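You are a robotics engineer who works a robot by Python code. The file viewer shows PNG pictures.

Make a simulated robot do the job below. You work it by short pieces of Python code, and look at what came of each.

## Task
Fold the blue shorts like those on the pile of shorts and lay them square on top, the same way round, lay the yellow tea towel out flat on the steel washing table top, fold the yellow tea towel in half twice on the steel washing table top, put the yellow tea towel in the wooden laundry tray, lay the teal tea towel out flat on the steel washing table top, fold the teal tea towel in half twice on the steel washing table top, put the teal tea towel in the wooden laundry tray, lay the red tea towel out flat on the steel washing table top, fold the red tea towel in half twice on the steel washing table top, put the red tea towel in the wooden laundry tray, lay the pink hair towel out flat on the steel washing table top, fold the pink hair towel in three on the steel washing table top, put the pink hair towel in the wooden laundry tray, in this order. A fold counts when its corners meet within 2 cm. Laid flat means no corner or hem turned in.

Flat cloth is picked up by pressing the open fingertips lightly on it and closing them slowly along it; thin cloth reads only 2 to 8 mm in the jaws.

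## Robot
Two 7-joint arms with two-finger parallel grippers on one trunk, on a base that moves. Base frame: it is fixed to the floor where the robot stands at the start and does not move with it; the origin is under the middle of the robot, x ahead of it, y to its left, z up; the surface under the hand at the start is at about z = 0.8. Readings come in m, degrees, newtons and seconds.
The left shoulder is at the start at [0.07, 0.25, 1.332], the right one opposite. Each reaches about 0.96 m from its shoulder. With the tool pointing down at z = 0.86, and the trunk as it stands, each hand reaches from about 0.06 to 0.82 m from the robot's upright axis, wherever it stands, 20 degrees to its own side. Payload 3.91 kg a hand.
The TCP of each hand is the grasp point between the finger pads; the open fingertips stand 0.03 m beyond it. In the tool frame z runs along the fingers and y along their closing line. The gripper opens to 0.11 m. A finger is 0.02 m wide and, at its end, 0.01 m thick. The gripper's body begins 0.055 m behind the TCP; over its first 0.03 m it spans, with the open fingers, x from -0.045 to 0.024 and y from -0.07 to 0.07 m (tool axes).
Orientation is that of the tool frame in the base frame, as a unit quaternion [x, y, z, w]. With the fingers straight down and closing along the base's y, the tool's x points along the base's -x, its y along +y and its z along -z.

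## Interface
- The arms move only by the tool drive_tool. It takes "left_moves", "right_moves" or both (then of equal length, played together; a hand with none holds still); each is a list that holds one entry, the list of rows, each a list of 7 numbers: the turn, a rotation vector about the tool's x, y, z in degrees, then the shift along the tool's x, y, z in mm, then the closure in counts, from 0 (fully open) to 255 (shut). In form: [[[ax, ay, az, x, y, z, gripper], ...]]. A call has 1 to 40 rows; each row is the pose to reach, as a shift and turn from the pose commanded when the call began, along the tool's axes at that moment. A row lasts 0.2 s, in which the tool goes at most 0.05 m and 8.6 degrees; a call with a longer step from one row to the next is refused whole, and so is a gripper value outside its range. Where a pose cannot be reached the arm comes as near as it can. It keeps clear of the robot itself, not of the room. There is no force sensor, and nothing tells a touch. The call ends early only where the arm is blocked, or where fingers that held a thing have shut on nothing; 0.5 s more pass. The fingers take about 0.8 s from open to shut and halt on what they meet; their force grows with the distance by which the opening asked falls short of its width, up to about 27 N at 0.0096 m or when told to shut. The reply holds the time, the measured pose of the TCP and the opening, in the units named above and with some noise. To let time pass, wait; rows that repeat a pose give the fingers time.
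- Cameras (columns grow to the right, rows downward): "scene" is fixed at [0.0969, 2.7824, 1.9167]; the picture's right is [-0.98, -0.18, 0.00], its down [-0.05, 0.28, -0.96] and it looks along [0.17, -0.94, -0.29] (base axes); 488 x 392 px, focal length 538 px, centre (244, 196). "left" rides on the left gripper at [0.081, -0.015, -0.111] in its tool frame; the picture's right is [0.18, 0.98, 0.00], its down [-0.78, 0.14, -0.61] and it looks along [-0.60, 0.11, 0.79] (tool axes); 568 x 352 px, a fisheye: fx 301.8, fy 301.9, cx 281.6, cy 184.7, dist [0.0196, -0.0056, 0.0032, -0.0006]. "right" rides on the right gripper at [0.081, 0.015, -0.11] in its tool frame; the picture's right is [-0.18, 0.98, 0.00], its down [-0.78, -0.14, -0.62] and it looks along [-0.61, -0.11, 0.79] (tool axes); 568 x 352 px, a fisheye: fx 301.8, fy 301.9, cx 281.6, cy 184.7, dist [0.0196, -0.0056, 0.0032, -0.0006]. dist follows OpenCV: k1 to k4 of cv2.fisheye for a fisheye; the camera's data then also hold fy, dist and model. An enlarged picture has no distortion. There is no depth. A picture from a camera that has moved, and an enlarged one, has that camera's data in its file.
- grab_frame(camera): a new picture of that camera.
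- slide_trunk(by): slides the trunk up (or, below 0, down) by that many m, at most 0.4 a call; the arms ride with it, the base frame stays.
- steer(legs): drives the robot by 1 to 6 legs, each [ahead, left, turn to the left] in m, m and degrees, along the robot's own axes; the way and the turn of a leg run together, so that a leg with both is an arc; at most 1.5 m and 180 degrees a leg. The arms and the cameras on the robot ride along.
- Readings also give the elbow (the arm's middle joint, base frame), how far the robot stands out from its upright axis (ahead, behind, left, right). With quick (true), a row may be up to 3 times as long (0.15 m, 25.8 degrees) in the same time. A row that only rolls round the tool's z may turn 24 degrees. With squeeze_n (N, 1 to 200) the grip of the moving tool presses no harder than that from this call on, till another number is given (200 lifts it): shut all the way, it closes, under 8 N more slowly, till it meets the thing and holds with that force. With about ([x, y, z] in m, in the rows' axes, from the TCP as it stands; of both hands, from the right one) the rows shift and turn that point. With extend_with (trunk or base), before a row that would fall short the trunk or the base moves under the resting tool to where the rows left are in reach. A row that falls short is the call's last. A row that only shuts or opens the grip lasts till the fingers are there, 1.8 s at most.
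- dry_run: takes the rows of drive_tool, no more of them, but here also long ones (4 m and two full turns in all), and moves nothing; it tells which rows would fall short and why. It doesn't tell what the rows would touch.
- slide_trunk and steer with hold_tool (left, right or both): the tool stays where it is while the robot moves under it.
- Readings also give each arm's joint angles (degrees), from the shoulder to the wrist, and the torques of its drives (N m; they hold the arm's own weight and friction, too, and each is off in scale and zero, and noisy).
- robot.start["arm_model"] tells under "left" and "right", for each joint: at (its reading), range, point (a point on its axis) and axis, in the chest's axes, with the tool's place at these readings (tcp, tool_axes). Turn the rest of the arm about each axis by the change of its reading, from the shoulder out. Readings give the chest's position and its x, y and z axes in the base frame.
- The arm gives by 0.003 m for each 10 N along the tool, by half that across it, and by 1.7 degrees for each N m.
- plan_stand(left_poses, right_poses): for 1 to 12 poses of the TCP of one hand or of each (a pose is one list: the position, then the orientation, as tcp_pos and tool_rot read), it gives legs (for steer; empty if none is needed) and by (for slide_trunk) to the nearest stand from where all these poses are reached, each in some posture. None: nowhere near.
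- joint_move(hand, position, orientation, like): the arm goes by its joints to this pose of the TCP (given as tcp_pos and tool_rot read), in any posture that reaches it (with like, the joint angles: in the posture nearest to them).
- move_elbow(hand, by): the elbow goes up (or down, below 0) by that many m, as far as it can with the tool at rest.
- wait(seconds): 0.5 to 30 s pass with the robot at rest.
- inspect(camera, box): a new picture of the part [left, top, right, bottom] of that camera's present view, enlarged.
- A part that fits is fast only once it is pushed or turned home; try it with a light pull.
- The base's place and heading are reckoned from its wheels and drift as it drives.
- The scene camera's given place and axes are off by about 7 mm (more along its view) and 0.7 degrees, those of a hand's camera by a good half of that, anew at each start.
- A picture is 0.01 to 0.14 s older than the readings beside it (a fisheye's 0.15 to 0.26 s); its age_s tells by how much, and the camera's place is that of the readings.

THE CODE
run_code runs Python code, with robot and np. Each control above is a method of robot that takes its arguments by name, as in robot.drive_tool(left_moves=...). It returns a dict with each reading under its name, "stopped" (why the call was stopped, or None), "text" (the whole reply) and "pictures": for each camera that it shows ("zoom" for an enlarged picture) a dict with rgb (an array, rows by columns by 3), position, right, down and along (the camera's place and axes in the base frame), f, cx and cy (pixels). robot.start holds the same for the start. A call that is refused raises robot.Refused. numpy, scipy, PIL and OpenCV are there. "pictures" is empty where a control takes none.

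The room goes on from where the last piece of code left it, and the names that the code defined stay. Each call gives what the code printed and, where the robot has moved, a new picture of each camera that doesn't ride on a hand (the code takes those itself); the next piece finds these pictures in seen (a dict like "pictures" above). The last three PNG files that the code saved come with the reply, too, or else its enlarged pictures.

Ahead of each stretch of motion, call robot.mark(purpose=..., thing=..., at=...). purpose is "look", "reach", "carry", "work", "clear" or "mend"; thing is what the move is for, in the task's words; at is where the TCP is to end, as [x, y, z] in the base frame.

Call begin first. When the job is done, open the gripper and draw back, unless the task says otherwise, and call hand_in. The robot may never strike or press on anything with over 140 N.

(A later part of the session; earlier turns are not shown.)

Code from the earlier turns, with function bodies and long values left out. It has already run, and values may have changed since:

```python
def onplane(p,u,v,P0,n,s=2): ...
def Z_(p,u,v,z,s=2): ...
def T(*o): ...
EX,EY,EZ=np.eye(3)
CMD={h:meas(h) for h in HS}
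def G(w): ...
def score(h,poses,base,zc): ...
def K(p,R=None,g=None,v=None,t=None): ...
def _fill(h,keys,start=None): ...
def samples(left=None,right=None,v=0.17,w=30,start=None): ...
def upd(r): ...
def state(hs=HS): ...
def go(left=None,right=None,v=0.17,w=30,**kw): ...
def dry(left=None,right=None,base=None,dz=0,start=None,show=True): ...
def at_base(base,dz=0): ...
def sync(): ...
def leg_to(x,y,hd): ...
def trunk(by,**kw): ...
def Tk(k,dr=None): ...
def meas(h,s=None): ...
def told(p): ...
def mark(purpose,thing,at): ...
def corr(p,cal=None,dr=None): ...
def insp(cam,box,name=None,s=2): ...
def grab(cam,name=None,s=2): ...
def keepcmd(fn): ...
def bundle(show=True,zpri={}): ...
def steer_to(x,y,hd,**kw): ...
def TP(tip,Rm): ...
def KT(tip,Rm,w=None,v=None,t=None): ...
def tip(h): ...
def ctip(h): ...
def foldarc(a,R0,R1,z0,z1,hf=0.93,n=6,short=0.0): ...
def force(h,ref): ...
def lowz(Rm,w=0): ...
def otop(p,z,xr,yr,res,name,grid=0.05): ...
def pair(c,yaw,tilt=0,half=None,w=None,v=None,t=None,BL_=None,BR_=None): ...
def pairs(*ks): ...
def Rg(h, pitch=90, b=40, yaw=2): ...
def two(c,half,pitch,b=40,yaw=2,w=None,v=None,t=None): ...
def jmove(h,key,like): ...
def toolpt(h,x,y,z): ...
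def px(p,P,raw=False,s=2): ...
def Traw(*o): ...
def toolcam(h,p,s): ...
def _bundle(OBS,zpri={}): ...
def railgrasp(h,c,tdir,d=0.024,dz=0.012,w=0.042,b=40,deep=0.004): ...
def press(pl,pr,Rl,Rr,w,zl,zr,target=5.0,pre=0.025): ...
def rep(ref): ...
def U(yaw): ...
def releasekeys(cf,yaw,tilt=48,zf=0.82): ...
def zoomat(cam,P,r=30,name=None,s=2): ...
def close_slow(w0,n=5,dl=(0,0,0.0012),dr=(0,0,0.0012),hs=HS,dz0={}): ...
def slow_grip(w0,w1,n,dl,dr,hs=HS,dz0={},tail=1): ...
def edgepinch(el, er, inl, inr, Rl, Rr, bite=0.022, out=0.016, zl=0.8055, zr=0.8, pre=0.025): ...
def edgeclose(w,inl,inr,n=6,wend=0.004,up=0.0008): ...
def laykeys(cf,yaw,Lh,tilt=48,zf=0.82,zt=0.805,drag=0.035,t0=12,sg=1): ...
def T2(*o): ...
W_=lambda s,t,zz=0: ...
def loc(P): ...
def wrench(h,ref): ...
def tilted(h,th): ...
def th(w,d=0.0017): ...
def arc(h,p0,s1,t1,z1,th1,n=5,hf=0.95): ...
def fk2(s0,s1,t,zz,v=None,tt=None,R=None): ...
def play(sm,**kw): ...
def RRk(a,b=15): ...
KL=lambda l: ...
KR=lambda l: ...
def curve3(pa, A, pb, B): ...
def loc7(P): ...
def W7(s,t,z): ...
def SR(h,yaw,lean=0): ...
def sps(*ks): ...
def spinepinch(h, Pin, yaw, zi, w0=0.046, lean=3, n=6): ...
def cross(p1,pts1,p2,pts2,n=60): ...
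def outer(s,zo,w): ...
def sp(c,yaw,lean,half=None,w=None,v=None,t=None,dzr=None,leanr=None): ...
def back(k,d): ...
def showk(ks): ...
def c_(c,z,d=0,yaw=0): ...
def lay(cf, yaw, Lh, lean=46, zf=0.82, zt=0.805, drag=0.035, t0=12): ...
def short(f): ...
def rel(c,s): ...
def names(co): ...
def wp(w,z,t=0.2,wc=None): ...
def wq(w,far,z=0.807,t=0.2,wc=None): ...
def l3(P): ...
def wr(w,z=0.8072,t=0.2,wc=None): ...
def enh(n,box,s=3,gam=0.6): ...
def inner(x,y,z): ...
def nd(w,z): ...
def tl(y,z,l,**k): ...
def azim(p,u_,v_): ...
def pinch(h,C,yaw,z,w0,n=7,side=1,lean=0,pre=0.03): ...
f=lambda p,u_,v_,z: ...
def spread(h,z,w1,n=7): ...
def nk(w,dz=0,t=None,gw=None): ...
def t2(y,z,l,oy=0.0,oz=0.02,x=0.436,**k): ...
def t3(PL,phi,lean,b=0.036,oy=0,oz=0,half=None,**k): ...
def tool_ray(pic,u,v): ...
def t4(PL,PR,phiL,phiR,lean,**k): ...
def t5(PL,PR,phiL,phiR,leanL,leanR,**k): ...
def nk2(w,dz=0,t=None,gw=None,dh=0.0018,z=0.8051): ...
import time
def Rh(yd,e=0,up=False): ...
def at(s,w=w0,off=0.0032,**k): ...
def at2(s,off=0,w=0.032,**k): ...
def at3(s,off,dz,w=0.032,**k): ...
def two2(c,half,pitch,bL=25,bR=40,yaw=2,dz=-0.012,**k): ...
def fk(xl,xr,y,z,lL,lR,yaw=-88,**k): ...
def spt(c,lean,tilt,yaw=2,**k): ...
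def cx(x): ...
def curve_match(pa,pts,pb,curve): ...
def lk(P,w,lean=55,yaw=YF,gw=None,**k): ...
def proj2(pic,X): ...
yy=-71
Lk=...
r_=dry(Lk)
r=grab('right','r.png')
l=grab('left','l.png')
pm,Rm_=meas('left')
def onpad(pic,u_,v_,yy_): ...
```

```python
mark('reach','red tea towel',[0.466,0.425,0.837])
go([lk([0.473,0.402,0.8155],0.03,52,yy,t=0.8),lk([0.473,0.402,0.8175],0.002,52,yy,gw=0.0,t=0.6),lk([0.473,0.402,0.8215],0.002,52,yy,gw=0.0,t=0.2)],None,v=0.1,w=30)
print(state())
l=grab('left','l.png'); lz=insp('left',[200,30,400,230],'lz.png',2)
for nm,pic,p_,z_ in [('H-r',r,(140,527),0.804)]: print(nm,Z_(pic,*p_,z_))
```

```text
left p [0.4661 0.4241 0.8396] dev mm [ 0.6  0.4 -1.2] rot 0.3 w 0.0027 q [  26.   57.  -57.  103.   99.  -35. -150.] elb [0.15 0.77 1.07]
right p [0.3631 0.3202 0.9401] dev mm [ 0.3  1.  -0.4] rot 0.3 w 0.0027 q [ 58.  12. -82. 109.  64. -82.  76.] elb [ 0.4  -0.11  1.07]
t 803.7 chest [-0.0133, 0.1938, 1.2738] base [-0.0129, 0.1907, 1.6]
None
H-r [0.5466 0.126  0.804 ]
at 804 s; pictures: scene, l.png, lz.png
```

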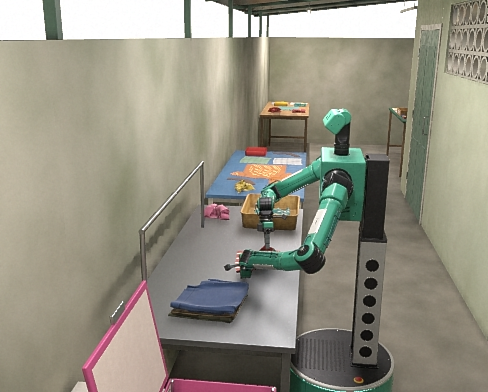

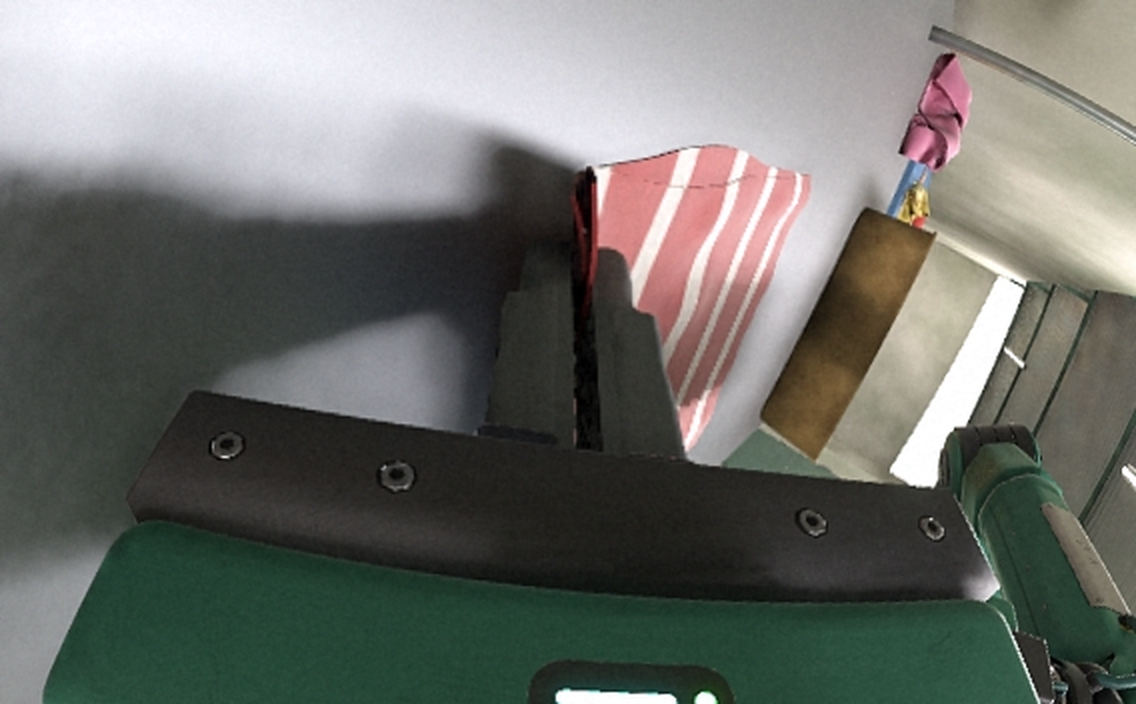

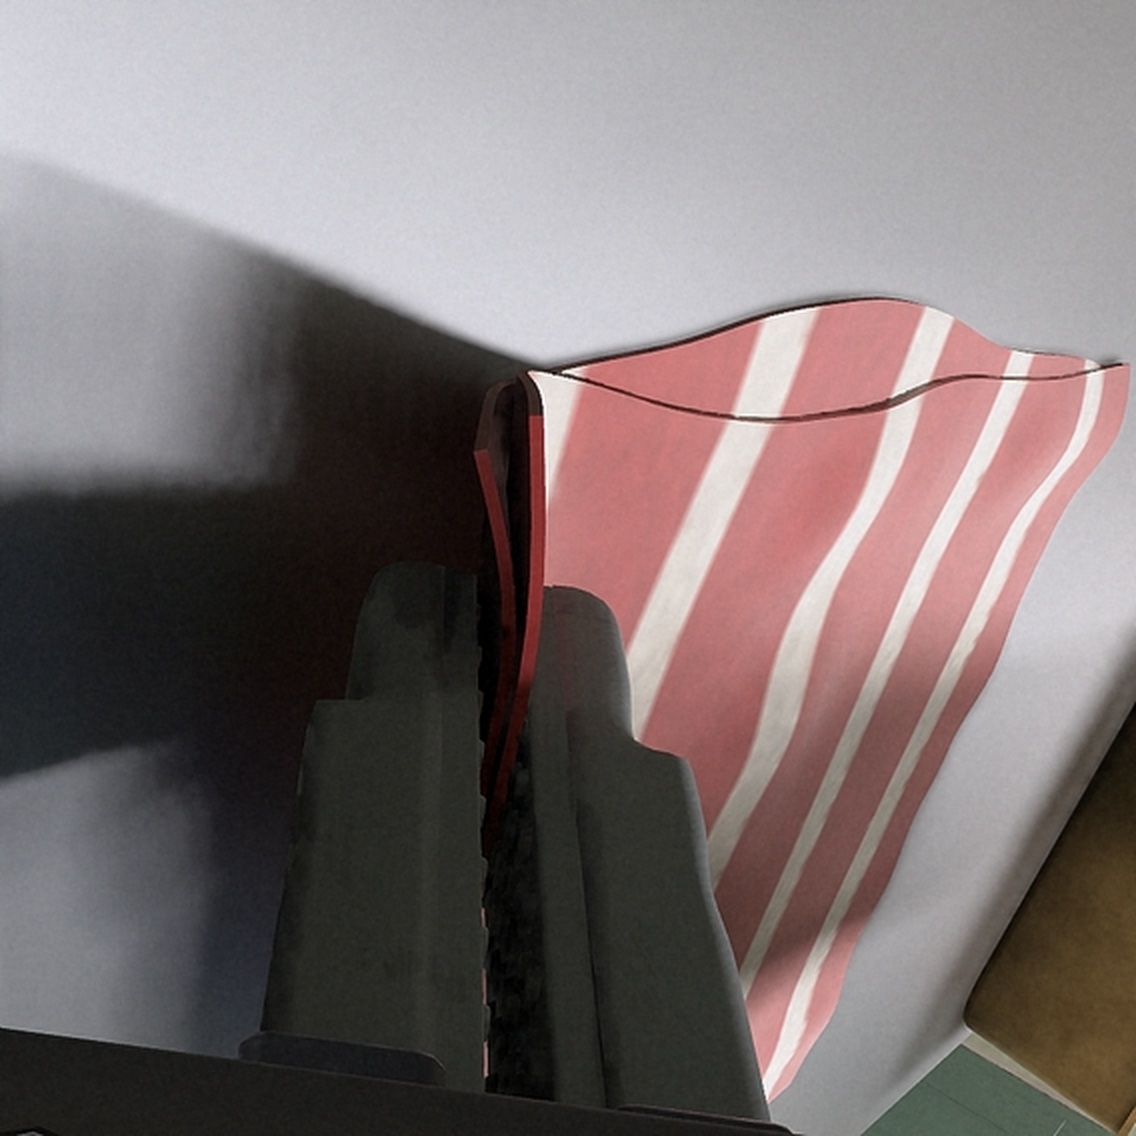

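```python
for nm,pic,p_,z_ in [('H-',lz,(1129,363),0.8095),('hem s3 bot',lz,(938,312),0.807),('hem s3 top',lz,(905,396),0.809),('hem s2 bot',lz,(790,313),0.807),('hem s2 top',lz,(760,420),0.809),('side',lz,(1020,585),0.808),('side',lz,(835,1010),0.808),('C-?',lz,(790,1085),0.808),('Cs3',r,(197,92),0.815),('Cs4',r,(88,97),0.806),('side r',r,(3,312),0.804)]: print(nm,np.round(Z_(pic,*p_,z_),4))
print(ctip('left'),ctip('right'))
pm,Rm_=meas('left')
print(onpad(lz,480,450,-0.002),onpad(lz,537,415,0.001),onpad(lz,495,820,0.0))
```

```text
H- [0.5509 0.1143 0.8095]
hem s3 bot [0.5316 0.2661 0.807 ]
hem s3 top [0.5172 0.269  0.809 ]
hem s2 bot [0.5189 0.3267 0.807 ]
hem s2 top [0.5045 0.3258 0.809 ]
side [0.4917 0.0987 0.808 ]
side [0.3404 0.0418 0.808 ]
C-? [0.3118 0.0504 0.808 ]
Cs3 [0.3148 0.2102 0.815 ]
Cs4 [0.3125 0.1605 0.806 ]
side r [0.4029 0.0929 0.804 ]
[0.4732 0.4014 0.8223] [0.36  0.328 0.912]
[ 0.0103 -0.002   0.0562] [0.0229 0.001  0.0346] [ 0.0028  0.     -0.0056]
at 804 s; pictures: none, as the robot has not moved
```

```python
Lk=[KT([0.485,0.385,0.86],SR('left',-74,42)),KT([0.497,0.335,0.905],SR('left',-78,25)),KT([0.492,0.26,0.917],SR('left',-78,0)),KT([0.502,0.175,0.862],SR('left',-78,-22))]
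Rk=[KT([0.355,0.322,0.912],SR('right',-76,-16)),KT([0.34,0.285,0.915],SR('right',-88,-14)),KT([0.333,0.215,0.912],SR('right',-105,-14)),KT([0.339,0.135,0.858],SR('right',-120,-20))]
r_=dry(Lk+[KT([0.5095,0.139,0.825],SR('left',-78,-30)),KT([0.515,0.10,0.85],SR('left',-78,-28))],Rk+[KT([0.344,0.096,0.818],SR('right',-122,-25)),KT([0.33,0.07,0.85],SR('right',-122,-25))])
```

```text
16 rows: every row is in reach
at 804 s; pictures: scene
```

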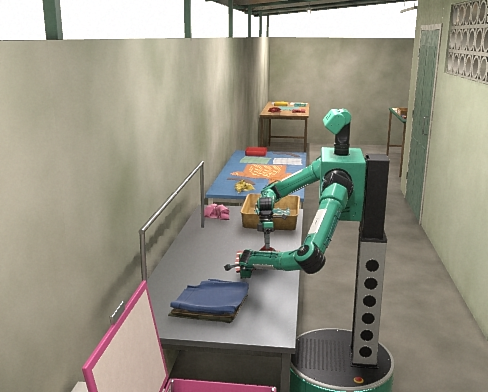

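```python
mark('work','red tea towel',[0.505,0.165,0.89])
go(Lk,Rk,v=0.13,w=32); print(state())
l=grab('left','l.png'); r=grab('right','r.png'); s=insp('scene',[210,230,290,285],'s.png')
```

```text
left p [0.5048 0.1636 0.8892] dev mm [ 0.4 -0.4 -0.6] rot 0.0 w 0.0027 q [  69.    0.  -94.   76.   69. -103.  -93.] elb [0.42 0.44 1.13]
right p [0.3339 0.1253 0.8862] dev mm [ 0.1 -0.8  0. ] rot 0.2 w 0.0027 q [ 42.  42. -81. 132.  38. -77. 118.] elb [ 0.28 -0.3   1.05]
t 807.6 chest [-0.0127, 0.1904, 1.275] base [-0.0129, 0.1907, 1.6]
None
at 808 s; pictures: scene, l.png, r.png, s.png
```

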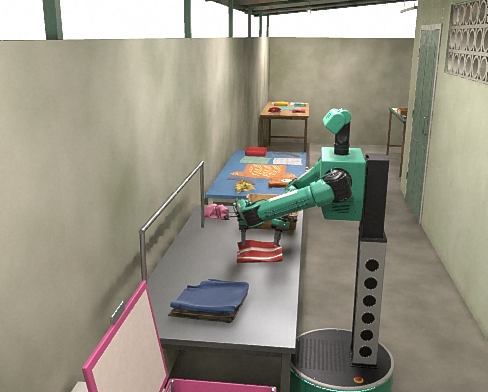

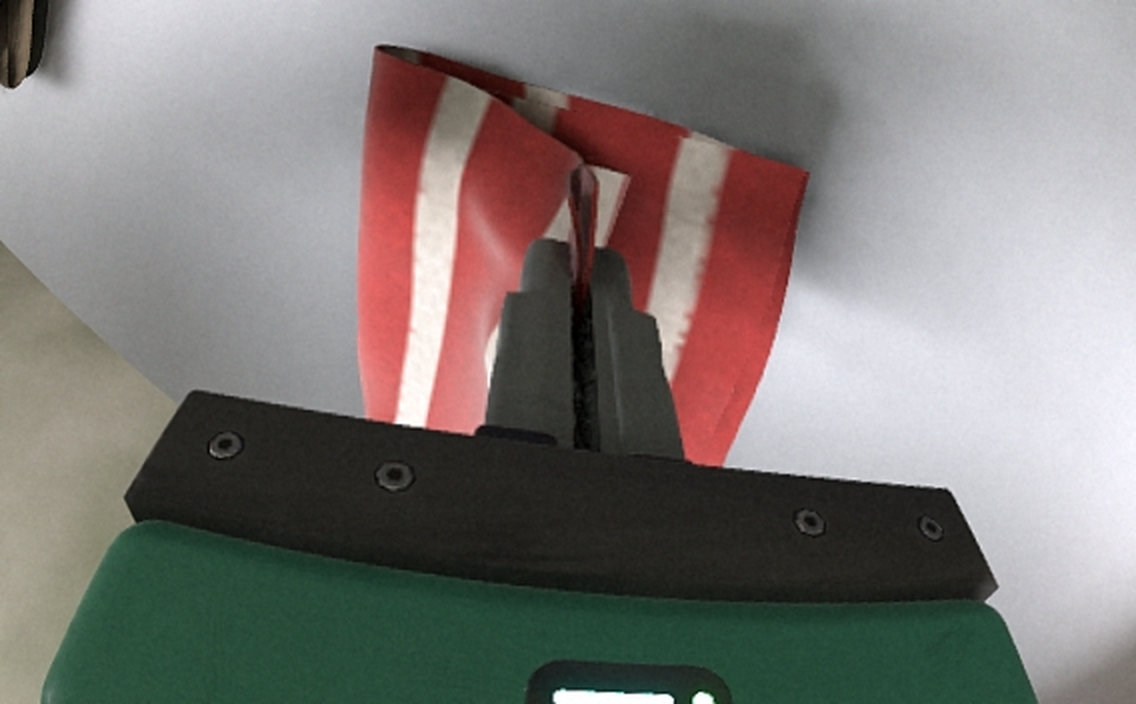

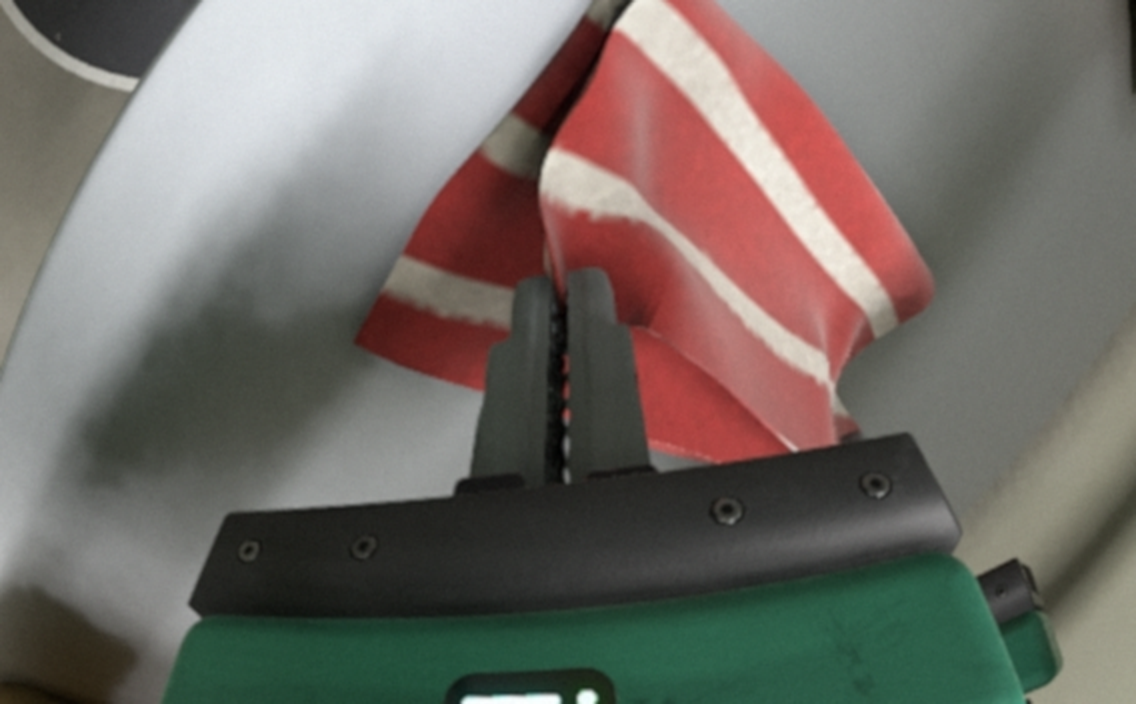

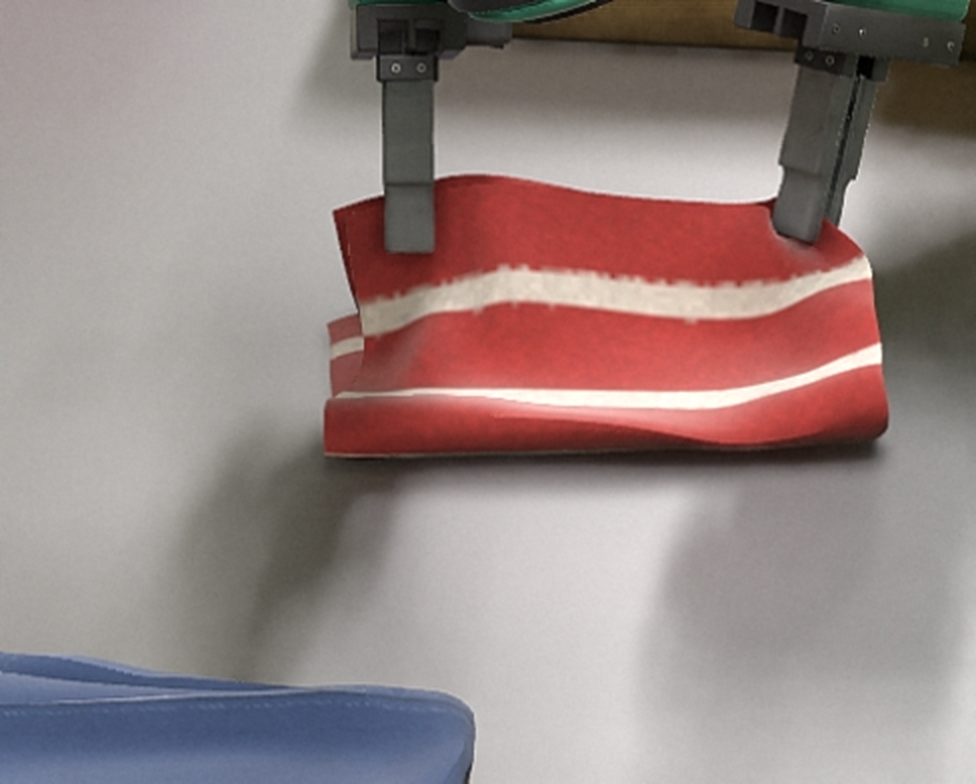

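```python
Hm=Z_(l,808,173,0.8095); Cm=Z_(r,355,342,0.804); print(Hm,Cm,Z_(l,722,462,0.808),Z_(l,375,46,0.815),Z_(r,720,462,0.804))
ya_=np.degrees(np.arctan2(Hm[1]-Cm[1],Hm[0]-Cm[0])); print(ya_)
PLf=Hm-U(ya_)*0.031+U(ya_+90)*0.026; PLf[2]=0.826
PRf=Cm+U(ya_)*0.028+U(ya_+90)*0.032; PRf[2]=0.820
print(PLf,PRf,np.linalg.norm(PLf-PRf),np.linalg.norm(ctip('left')-ctip('right')))
```

```text
[0.5446 0.1319 0.8095] [0.3217 0.068  0.804 ] [0.4304 0.0956 0.808 ] [0.5182 0.2828 0.815 ] [0.5167 0.123  0.804 ]
16.001514060265627
[0.5077 0.1484 0.826 ] [0.3398 0.1065 0.82  ] 0.17311546236078418 0.1678838884467476
at 808 s; pictures: none, as the robot has not moved
```

```python
PRf=PRf+U(ya_)*0.0015
Lk=[KT(PLf+[0,0.008,0.014],SR('left',-75,-29)),KT(PLf,SR('left',-74,-34),v=0.05)]
Rk=[KT(PRf+[0,0.008,0.014],SR('right',-120,-24)),KT(PRf,SR('right',-119,-28),v=0.05)]
r_=dry(Lk,Rk)
mark('work','red tea towel',(PLf+[0,0,0.025]).tolist())
if 'every row' in r_['text']: go(Lk,Rk,v=0.1,w=30)
print(state())
l=grab('left','l.png'); lz=insp('left',[150,10,400,200],'lz.png',2); r=grab('right','r.png')
```

```text
4 rows: every row is in reach
left p [0.5137 0.1323 0.8508] dev mm [ 1.4  0.1 -0.1] rot 0.2 w 0.0027 q [  66.  -12.  -98.   53.   68. -108.  -96.] elb [0.4  0.35 1.12]
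right p [0.3339 0.0944 0.846 ] dev mm [-0.5 -0.2 -0.5] rot 0.2 w 0.0027 q [ 35.  50. -81. 130.  30. -60. 114.] elb [ 0.22 -0.35  1.06]
t 809.1 chest [-0.0128, 0.1898, 1.2749] base [-0.0129, 0.1908, 1.6]
None
at 809 s; pictures: scene, l.png, lz.png, r.png
```

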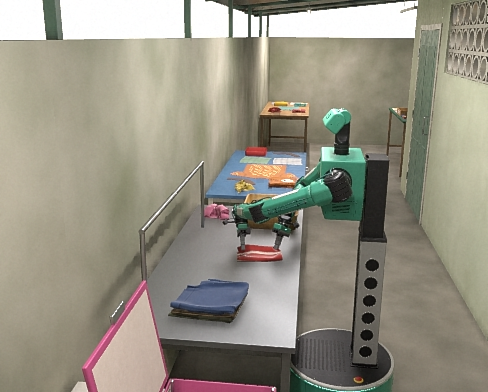

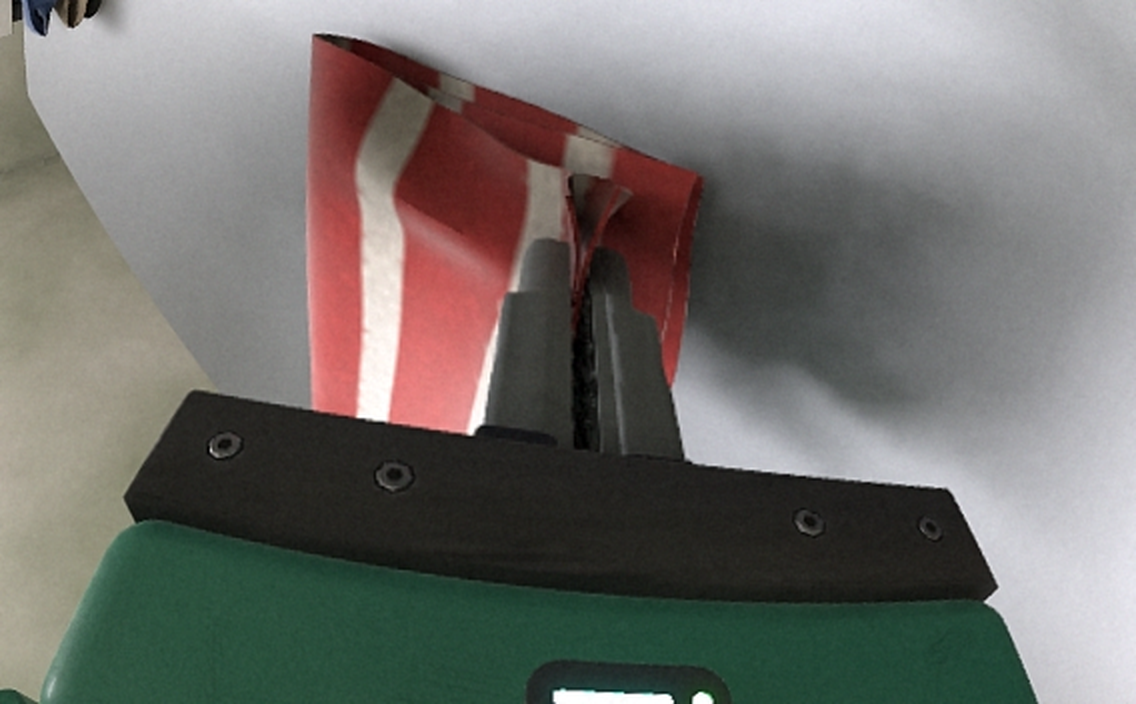

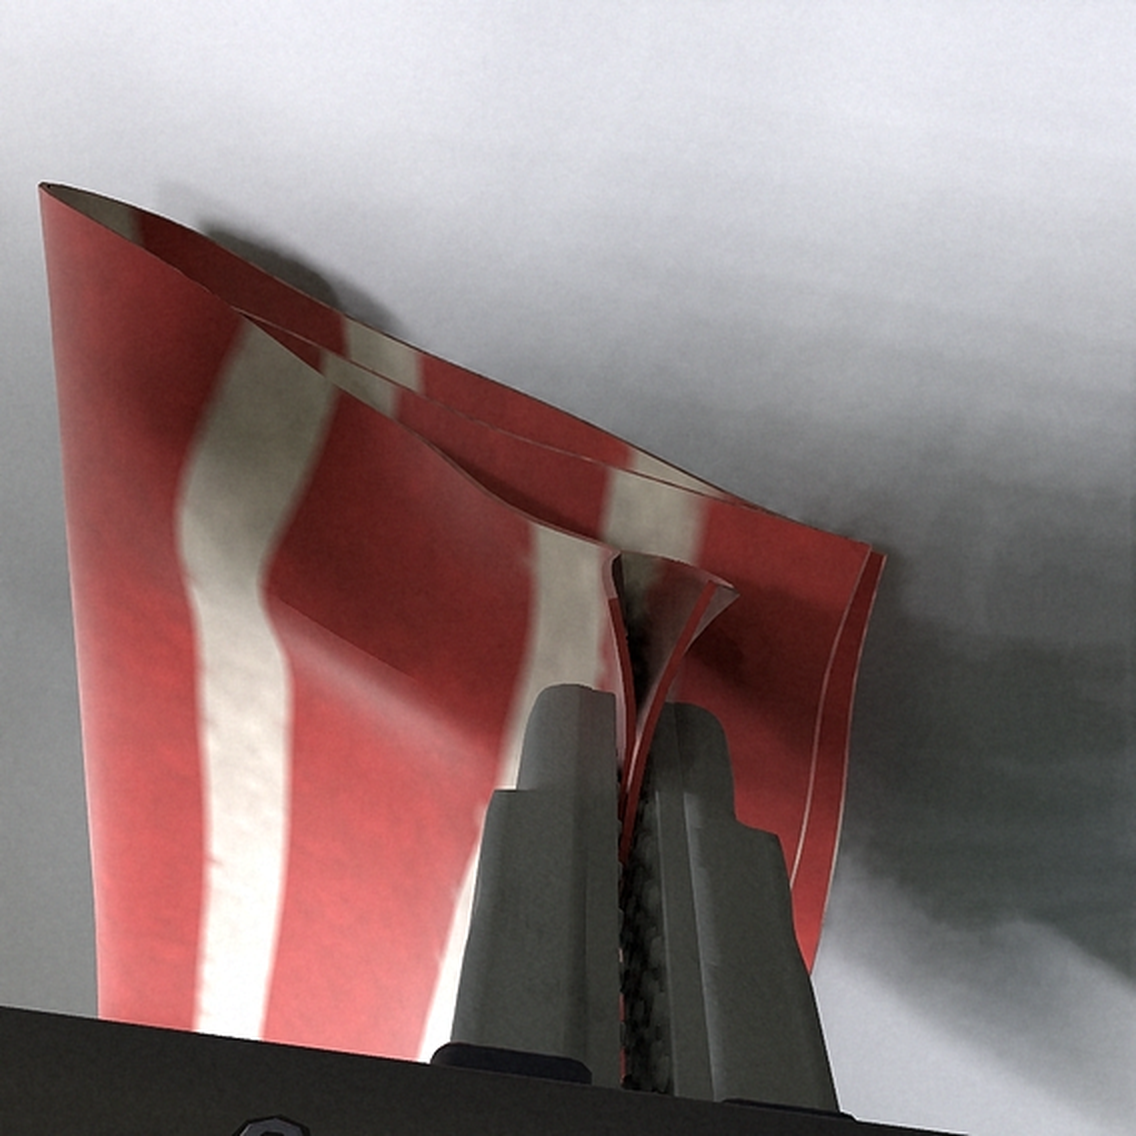

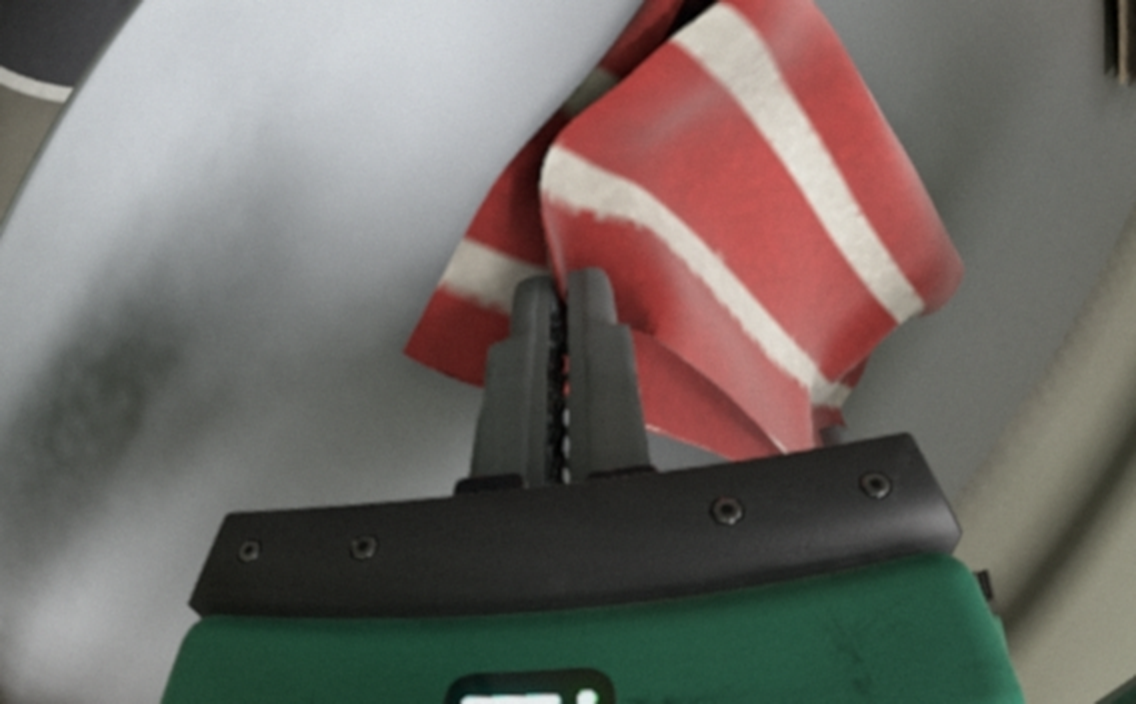

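```python
import inspect as _ins
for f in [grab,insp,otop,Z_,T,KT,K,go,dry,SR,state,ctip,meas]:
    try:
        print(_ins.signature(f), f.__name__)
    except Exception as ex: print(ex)
print(state())
l=grab('left','l'); r=grab('right','r')
sz=insp('scene',[205,225,295,290],'sz')
print(PLf,PRf,Hm,Cm,ya_)
```

```text
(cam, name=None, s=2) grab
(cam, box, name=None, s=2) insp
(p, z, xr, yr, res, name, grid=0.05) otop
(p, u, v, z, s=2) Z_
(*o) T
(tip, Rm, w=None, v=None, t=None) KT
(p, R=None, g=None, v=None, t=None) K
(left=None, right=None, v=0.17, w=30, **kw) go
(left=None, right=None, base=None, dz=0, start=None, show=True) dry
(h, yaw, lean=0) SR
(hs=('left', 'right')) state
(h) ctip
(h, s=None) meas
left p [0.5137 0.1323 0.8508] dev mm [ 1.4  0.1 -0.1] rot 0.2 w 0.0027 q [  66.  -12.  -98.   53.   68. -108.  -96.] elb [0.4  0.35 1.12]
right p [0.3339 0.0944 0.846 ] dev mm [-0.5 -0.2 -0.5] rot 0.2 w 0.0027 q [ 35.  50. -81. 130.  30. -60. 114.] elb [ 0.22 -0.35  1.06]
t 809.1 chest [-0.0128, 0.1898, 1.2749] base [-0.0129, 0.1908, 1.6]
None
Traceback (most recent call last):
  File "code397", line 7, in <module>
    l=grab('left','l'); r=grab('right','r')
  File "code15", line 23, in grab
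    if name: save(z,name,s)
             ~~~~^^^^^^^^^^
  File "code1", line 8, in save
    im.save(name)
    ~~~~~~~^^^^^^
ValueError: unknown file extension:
at 809 s; pictures: none, as the robot has not moved
```

```python
l=grab('left','l.png'); r=grab('right','r.png')
sz=insp('scene',[205,225,295,290],'sz.png')
print(PLf,PRf,Hm,Cm,ya_)
```

```text
[0.5077 0.1484 0.826 ] [0.3413 0.1069 0.82  ] [0.5446 0.1319 0.8095] [0.3217 0.068  0.804 ] 16.001514060265627
at 809 s; pictures: l.png, r.png, sz.png
```

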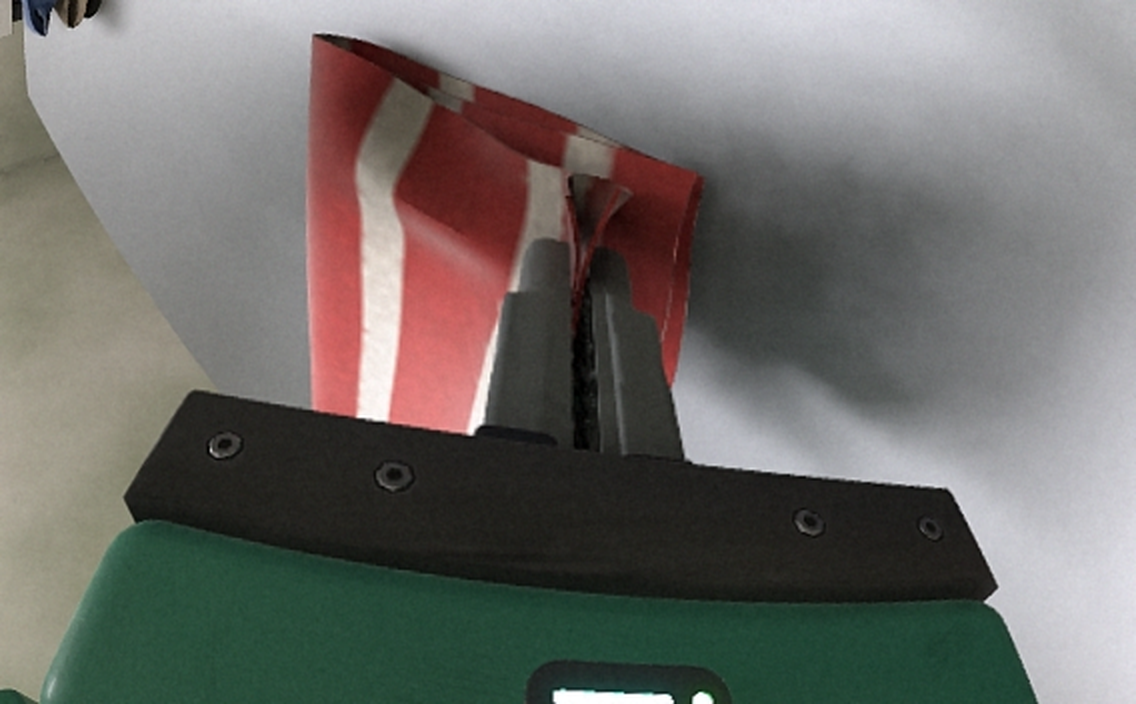

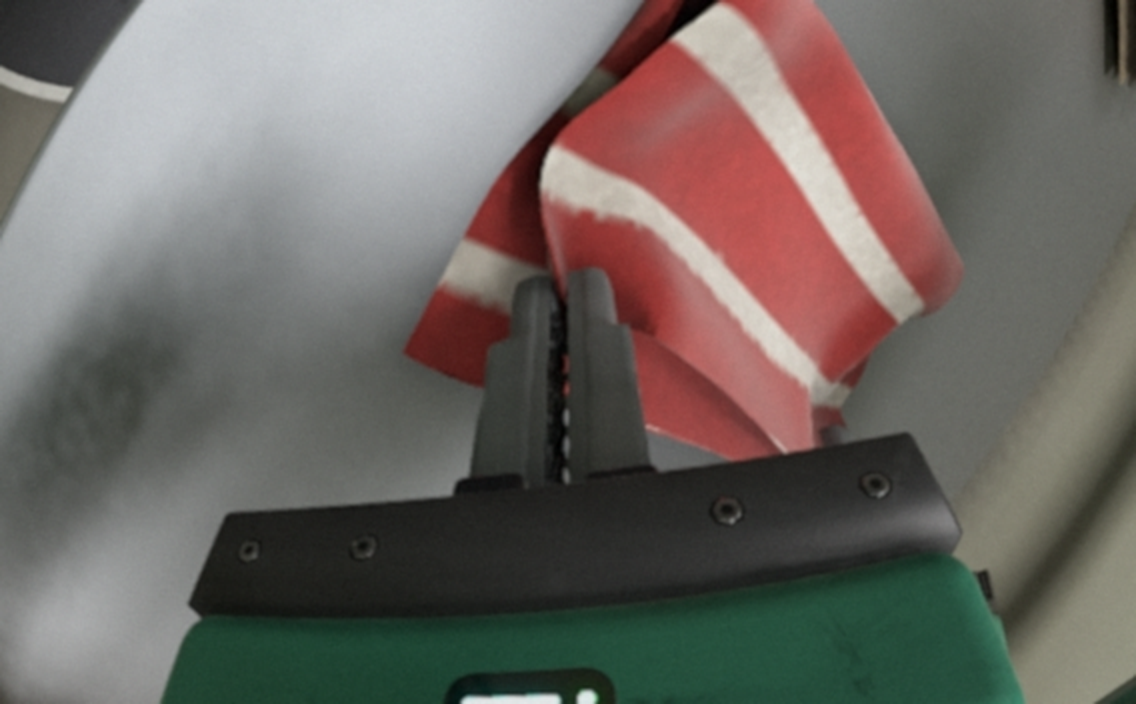

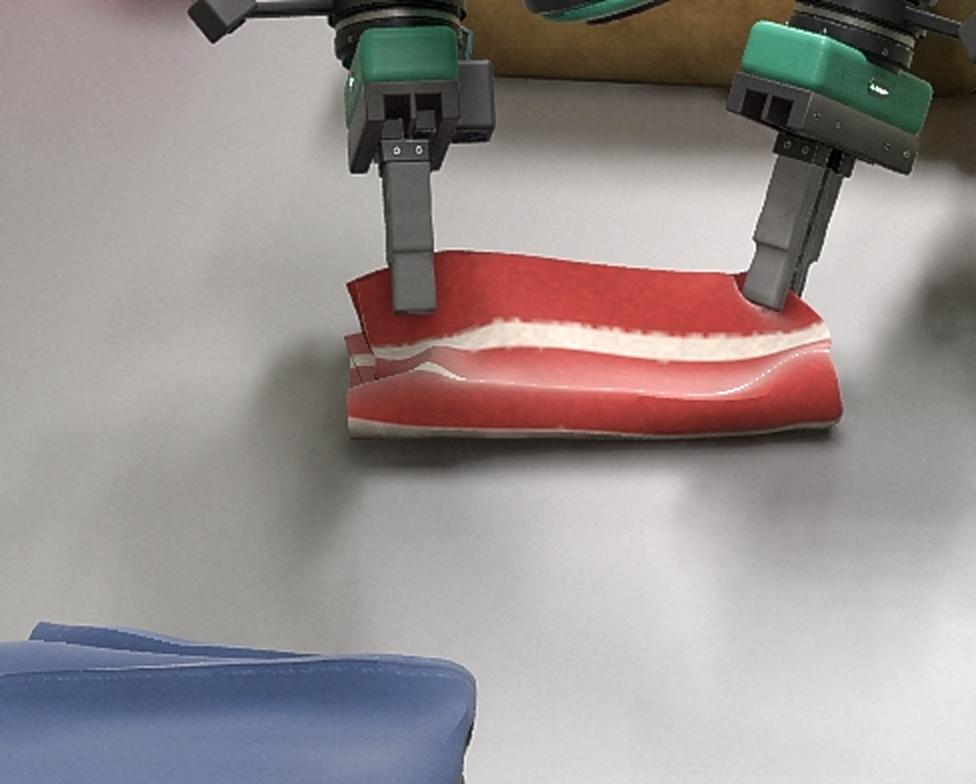

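```python
np.set_printoptions(precision=4,suppress=True)
a=U(16); b=U(106)
def ab(P): 
    d=np.array(P)[:2]-Hm[:2]; return np.round([d@a[:2],d@b[:2]],4)
for nm,uv,z in [('stat corner',(703,178),0.8095),('stat s1 a',(616,149),0.8095),('stat s1 b',(568,135),0.8095),('top s1 a',(560,167),0.82),('top s1 a',(560,167),0.815),('top s1 b',(528,160),0.818),('top s2 a',(432,97),0.825),('top s2 b',(395,77),0.828),('spine',(314,36),0.82),('held c1',(572,175),0.84),('held c2',(630,190),0.84)]:
    P=Z_(l,*uv,z); print(nm,P,ab(P))
for nm,uv,z in [('stat corner',(405,350),0.804),('stat s1 a',(440,285),0.804),('stat s1 b',(464,237),0.804),('top s1 a',(543,190),0.815),('top s1 b',(553,143),0.815),('top s1 a',(543,190),0.81),('top s1 b',(553,143),0.81)]:
    P=Z_(r,*uv,z); print(nm,P,ab(P))
print(ab(PLf),ab(PRf))
lz=insp('left',[240,40,380,140],'lz.png')
rz=insp('right',[180,40,360,200],'rz.png')
```

```text
stat corner [0.5447 0.137  0.8095] [0.0015 0.0049]
stat s1 a [0.5368 0.1607 0.8095] [0.0004 0.0298]
stat s1 b [0.5319 0.175  0.8095] [-0.0004  0.0449]
top s1 a [0.528  0.1679 0.82  ] [-0.0061  0.0392]
top s1 a [0.5253 0.1703 0.815 ] [-0.008   0.0422]
top s1 b [0.5228 0.1784 0.818 ] [-0.0082  0.0508]
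top s2 a [0.5249 0.2116 0.825 ] [0.003 0.082]
top s2 b [0.525 0.225 0.828] [0.0068 0.0949]
spine [0.5154 0.278  0.82  ] [0.0122 0.1485]
held c1 [0.5388 0.155  0.84  ] [0.0008 0.0239]
held c2 [0.5443 0.1419 0.84  ] [0.0024 0.0097]
stat corner [0.3209 0.0666 0.804 ] [-0.2331 -0.0011]
stat s1 a [0.3158 0.0873 0.804 ] [-0.2323  0.0202]
stat s1 b [0.3115 0.1015 0.804 ] [-0.2325  0.035 ]
top s1 a [0.3136 0.1241 0.815 ] [-0.2243  0.0562]
top s1 b [0.3063 0.1342 0.815 ] [-0.2285  0.0679]
top s1 a [0.3163 0.1249 0.81  ] [-0.2214  0.0562]
top s1 b [0.3088 0.1354 0.81  ] [-0.2258  0.0684]
[-0.031  0.026] [-0.2024  0.032 ]
at 809 s; pictures: lz.png, rz.png
```

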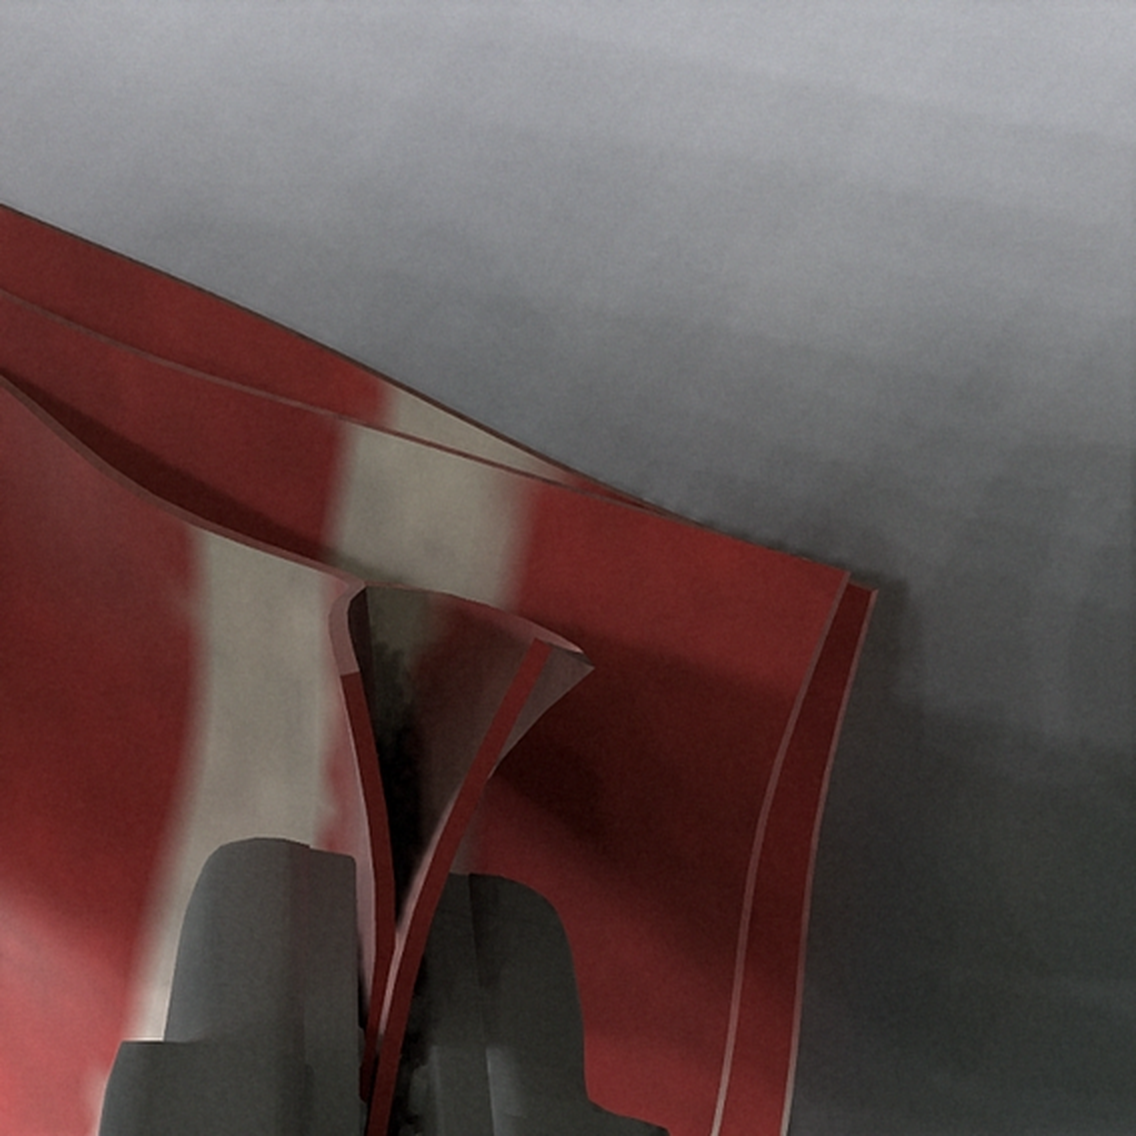

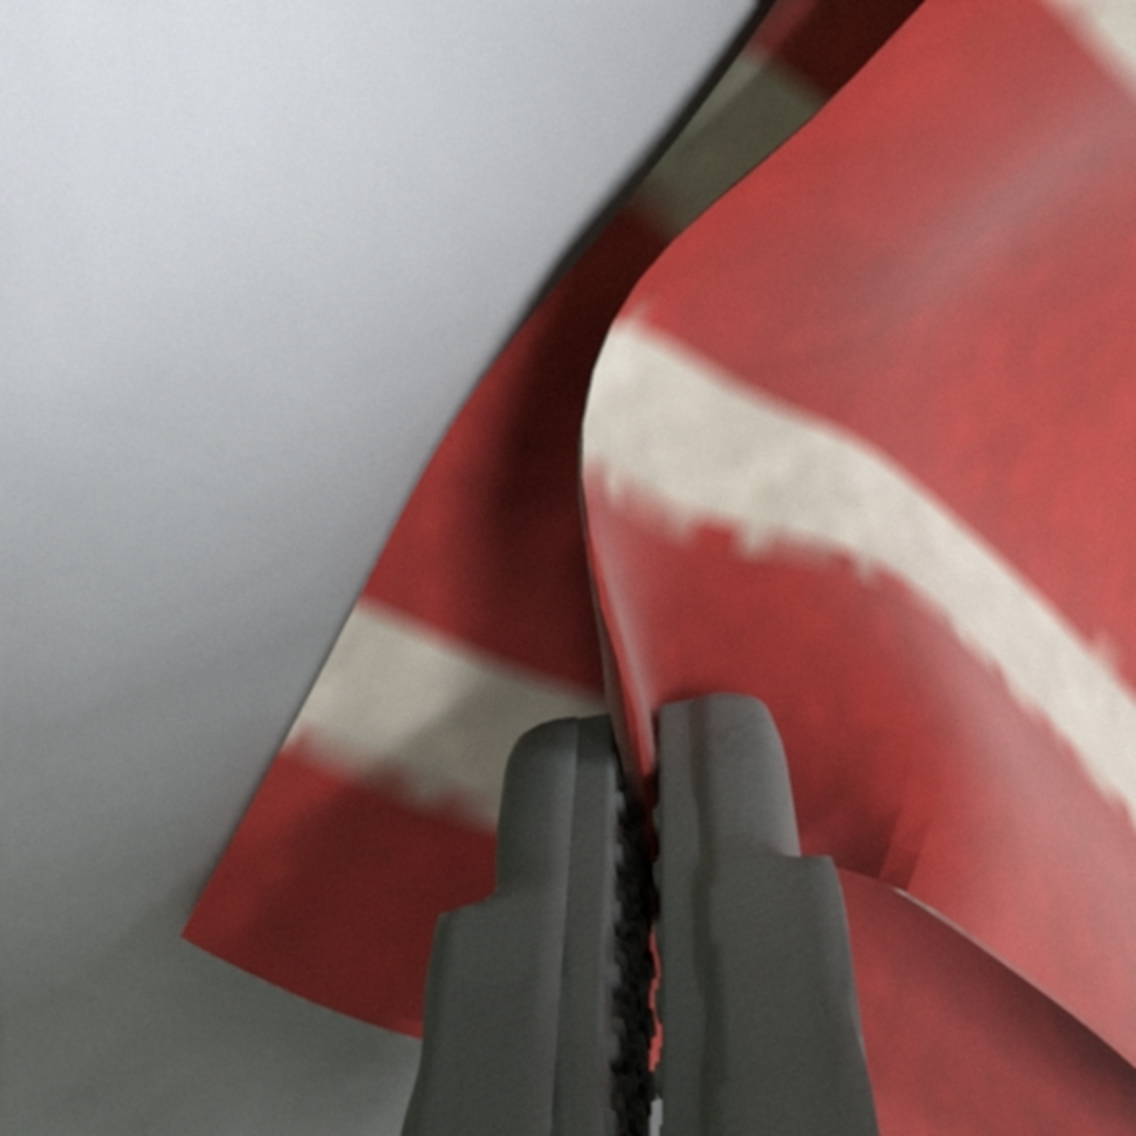

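```python
PLf2=PLf-0.006*b+0.001*a-0.002*EZ; PRf2=PRf-0.015*b-0.0*a-0.002*EZ
print(np.linalg.norm(PLf2-PRf2))
mark('work','red tea towel',PLf2)
r_=go([KT(PLf2,SR('left',-74,-34),t=0.6)],[KT(PRf2,SR('right',-119,-28),t=0.6)])
state()
l=grab('left','l.png'); r=grab('right','r.png')
sz=insp('scene',[205,225,295,290],'sz.png')
```

```text
0.1725380762984118
left p [0.5159 0.1268 0.8488] dev mm [ 1.   0.1 -0.1] rot 0.2 w 0.0031 q [  66.  -14.  -98.   51.   68. -108.  -97.] elb [0.4  0.34 1.12]
right p [0.339  0.0801 0.8443] dev mm [ 0.4 -0.  -0.2] rot 0.2 w 0.0027 q [ 35.  53. -81. 130.  32. -58. 112.] elb [ 0.22 -0.36  1.07]
t 810.3 chest [-0.0129, 0.19, 1.2749] base [-0.0129, 0.1908, 1.6]
at 810 s; pictures: scene, l.png, r.png, sz.png
```

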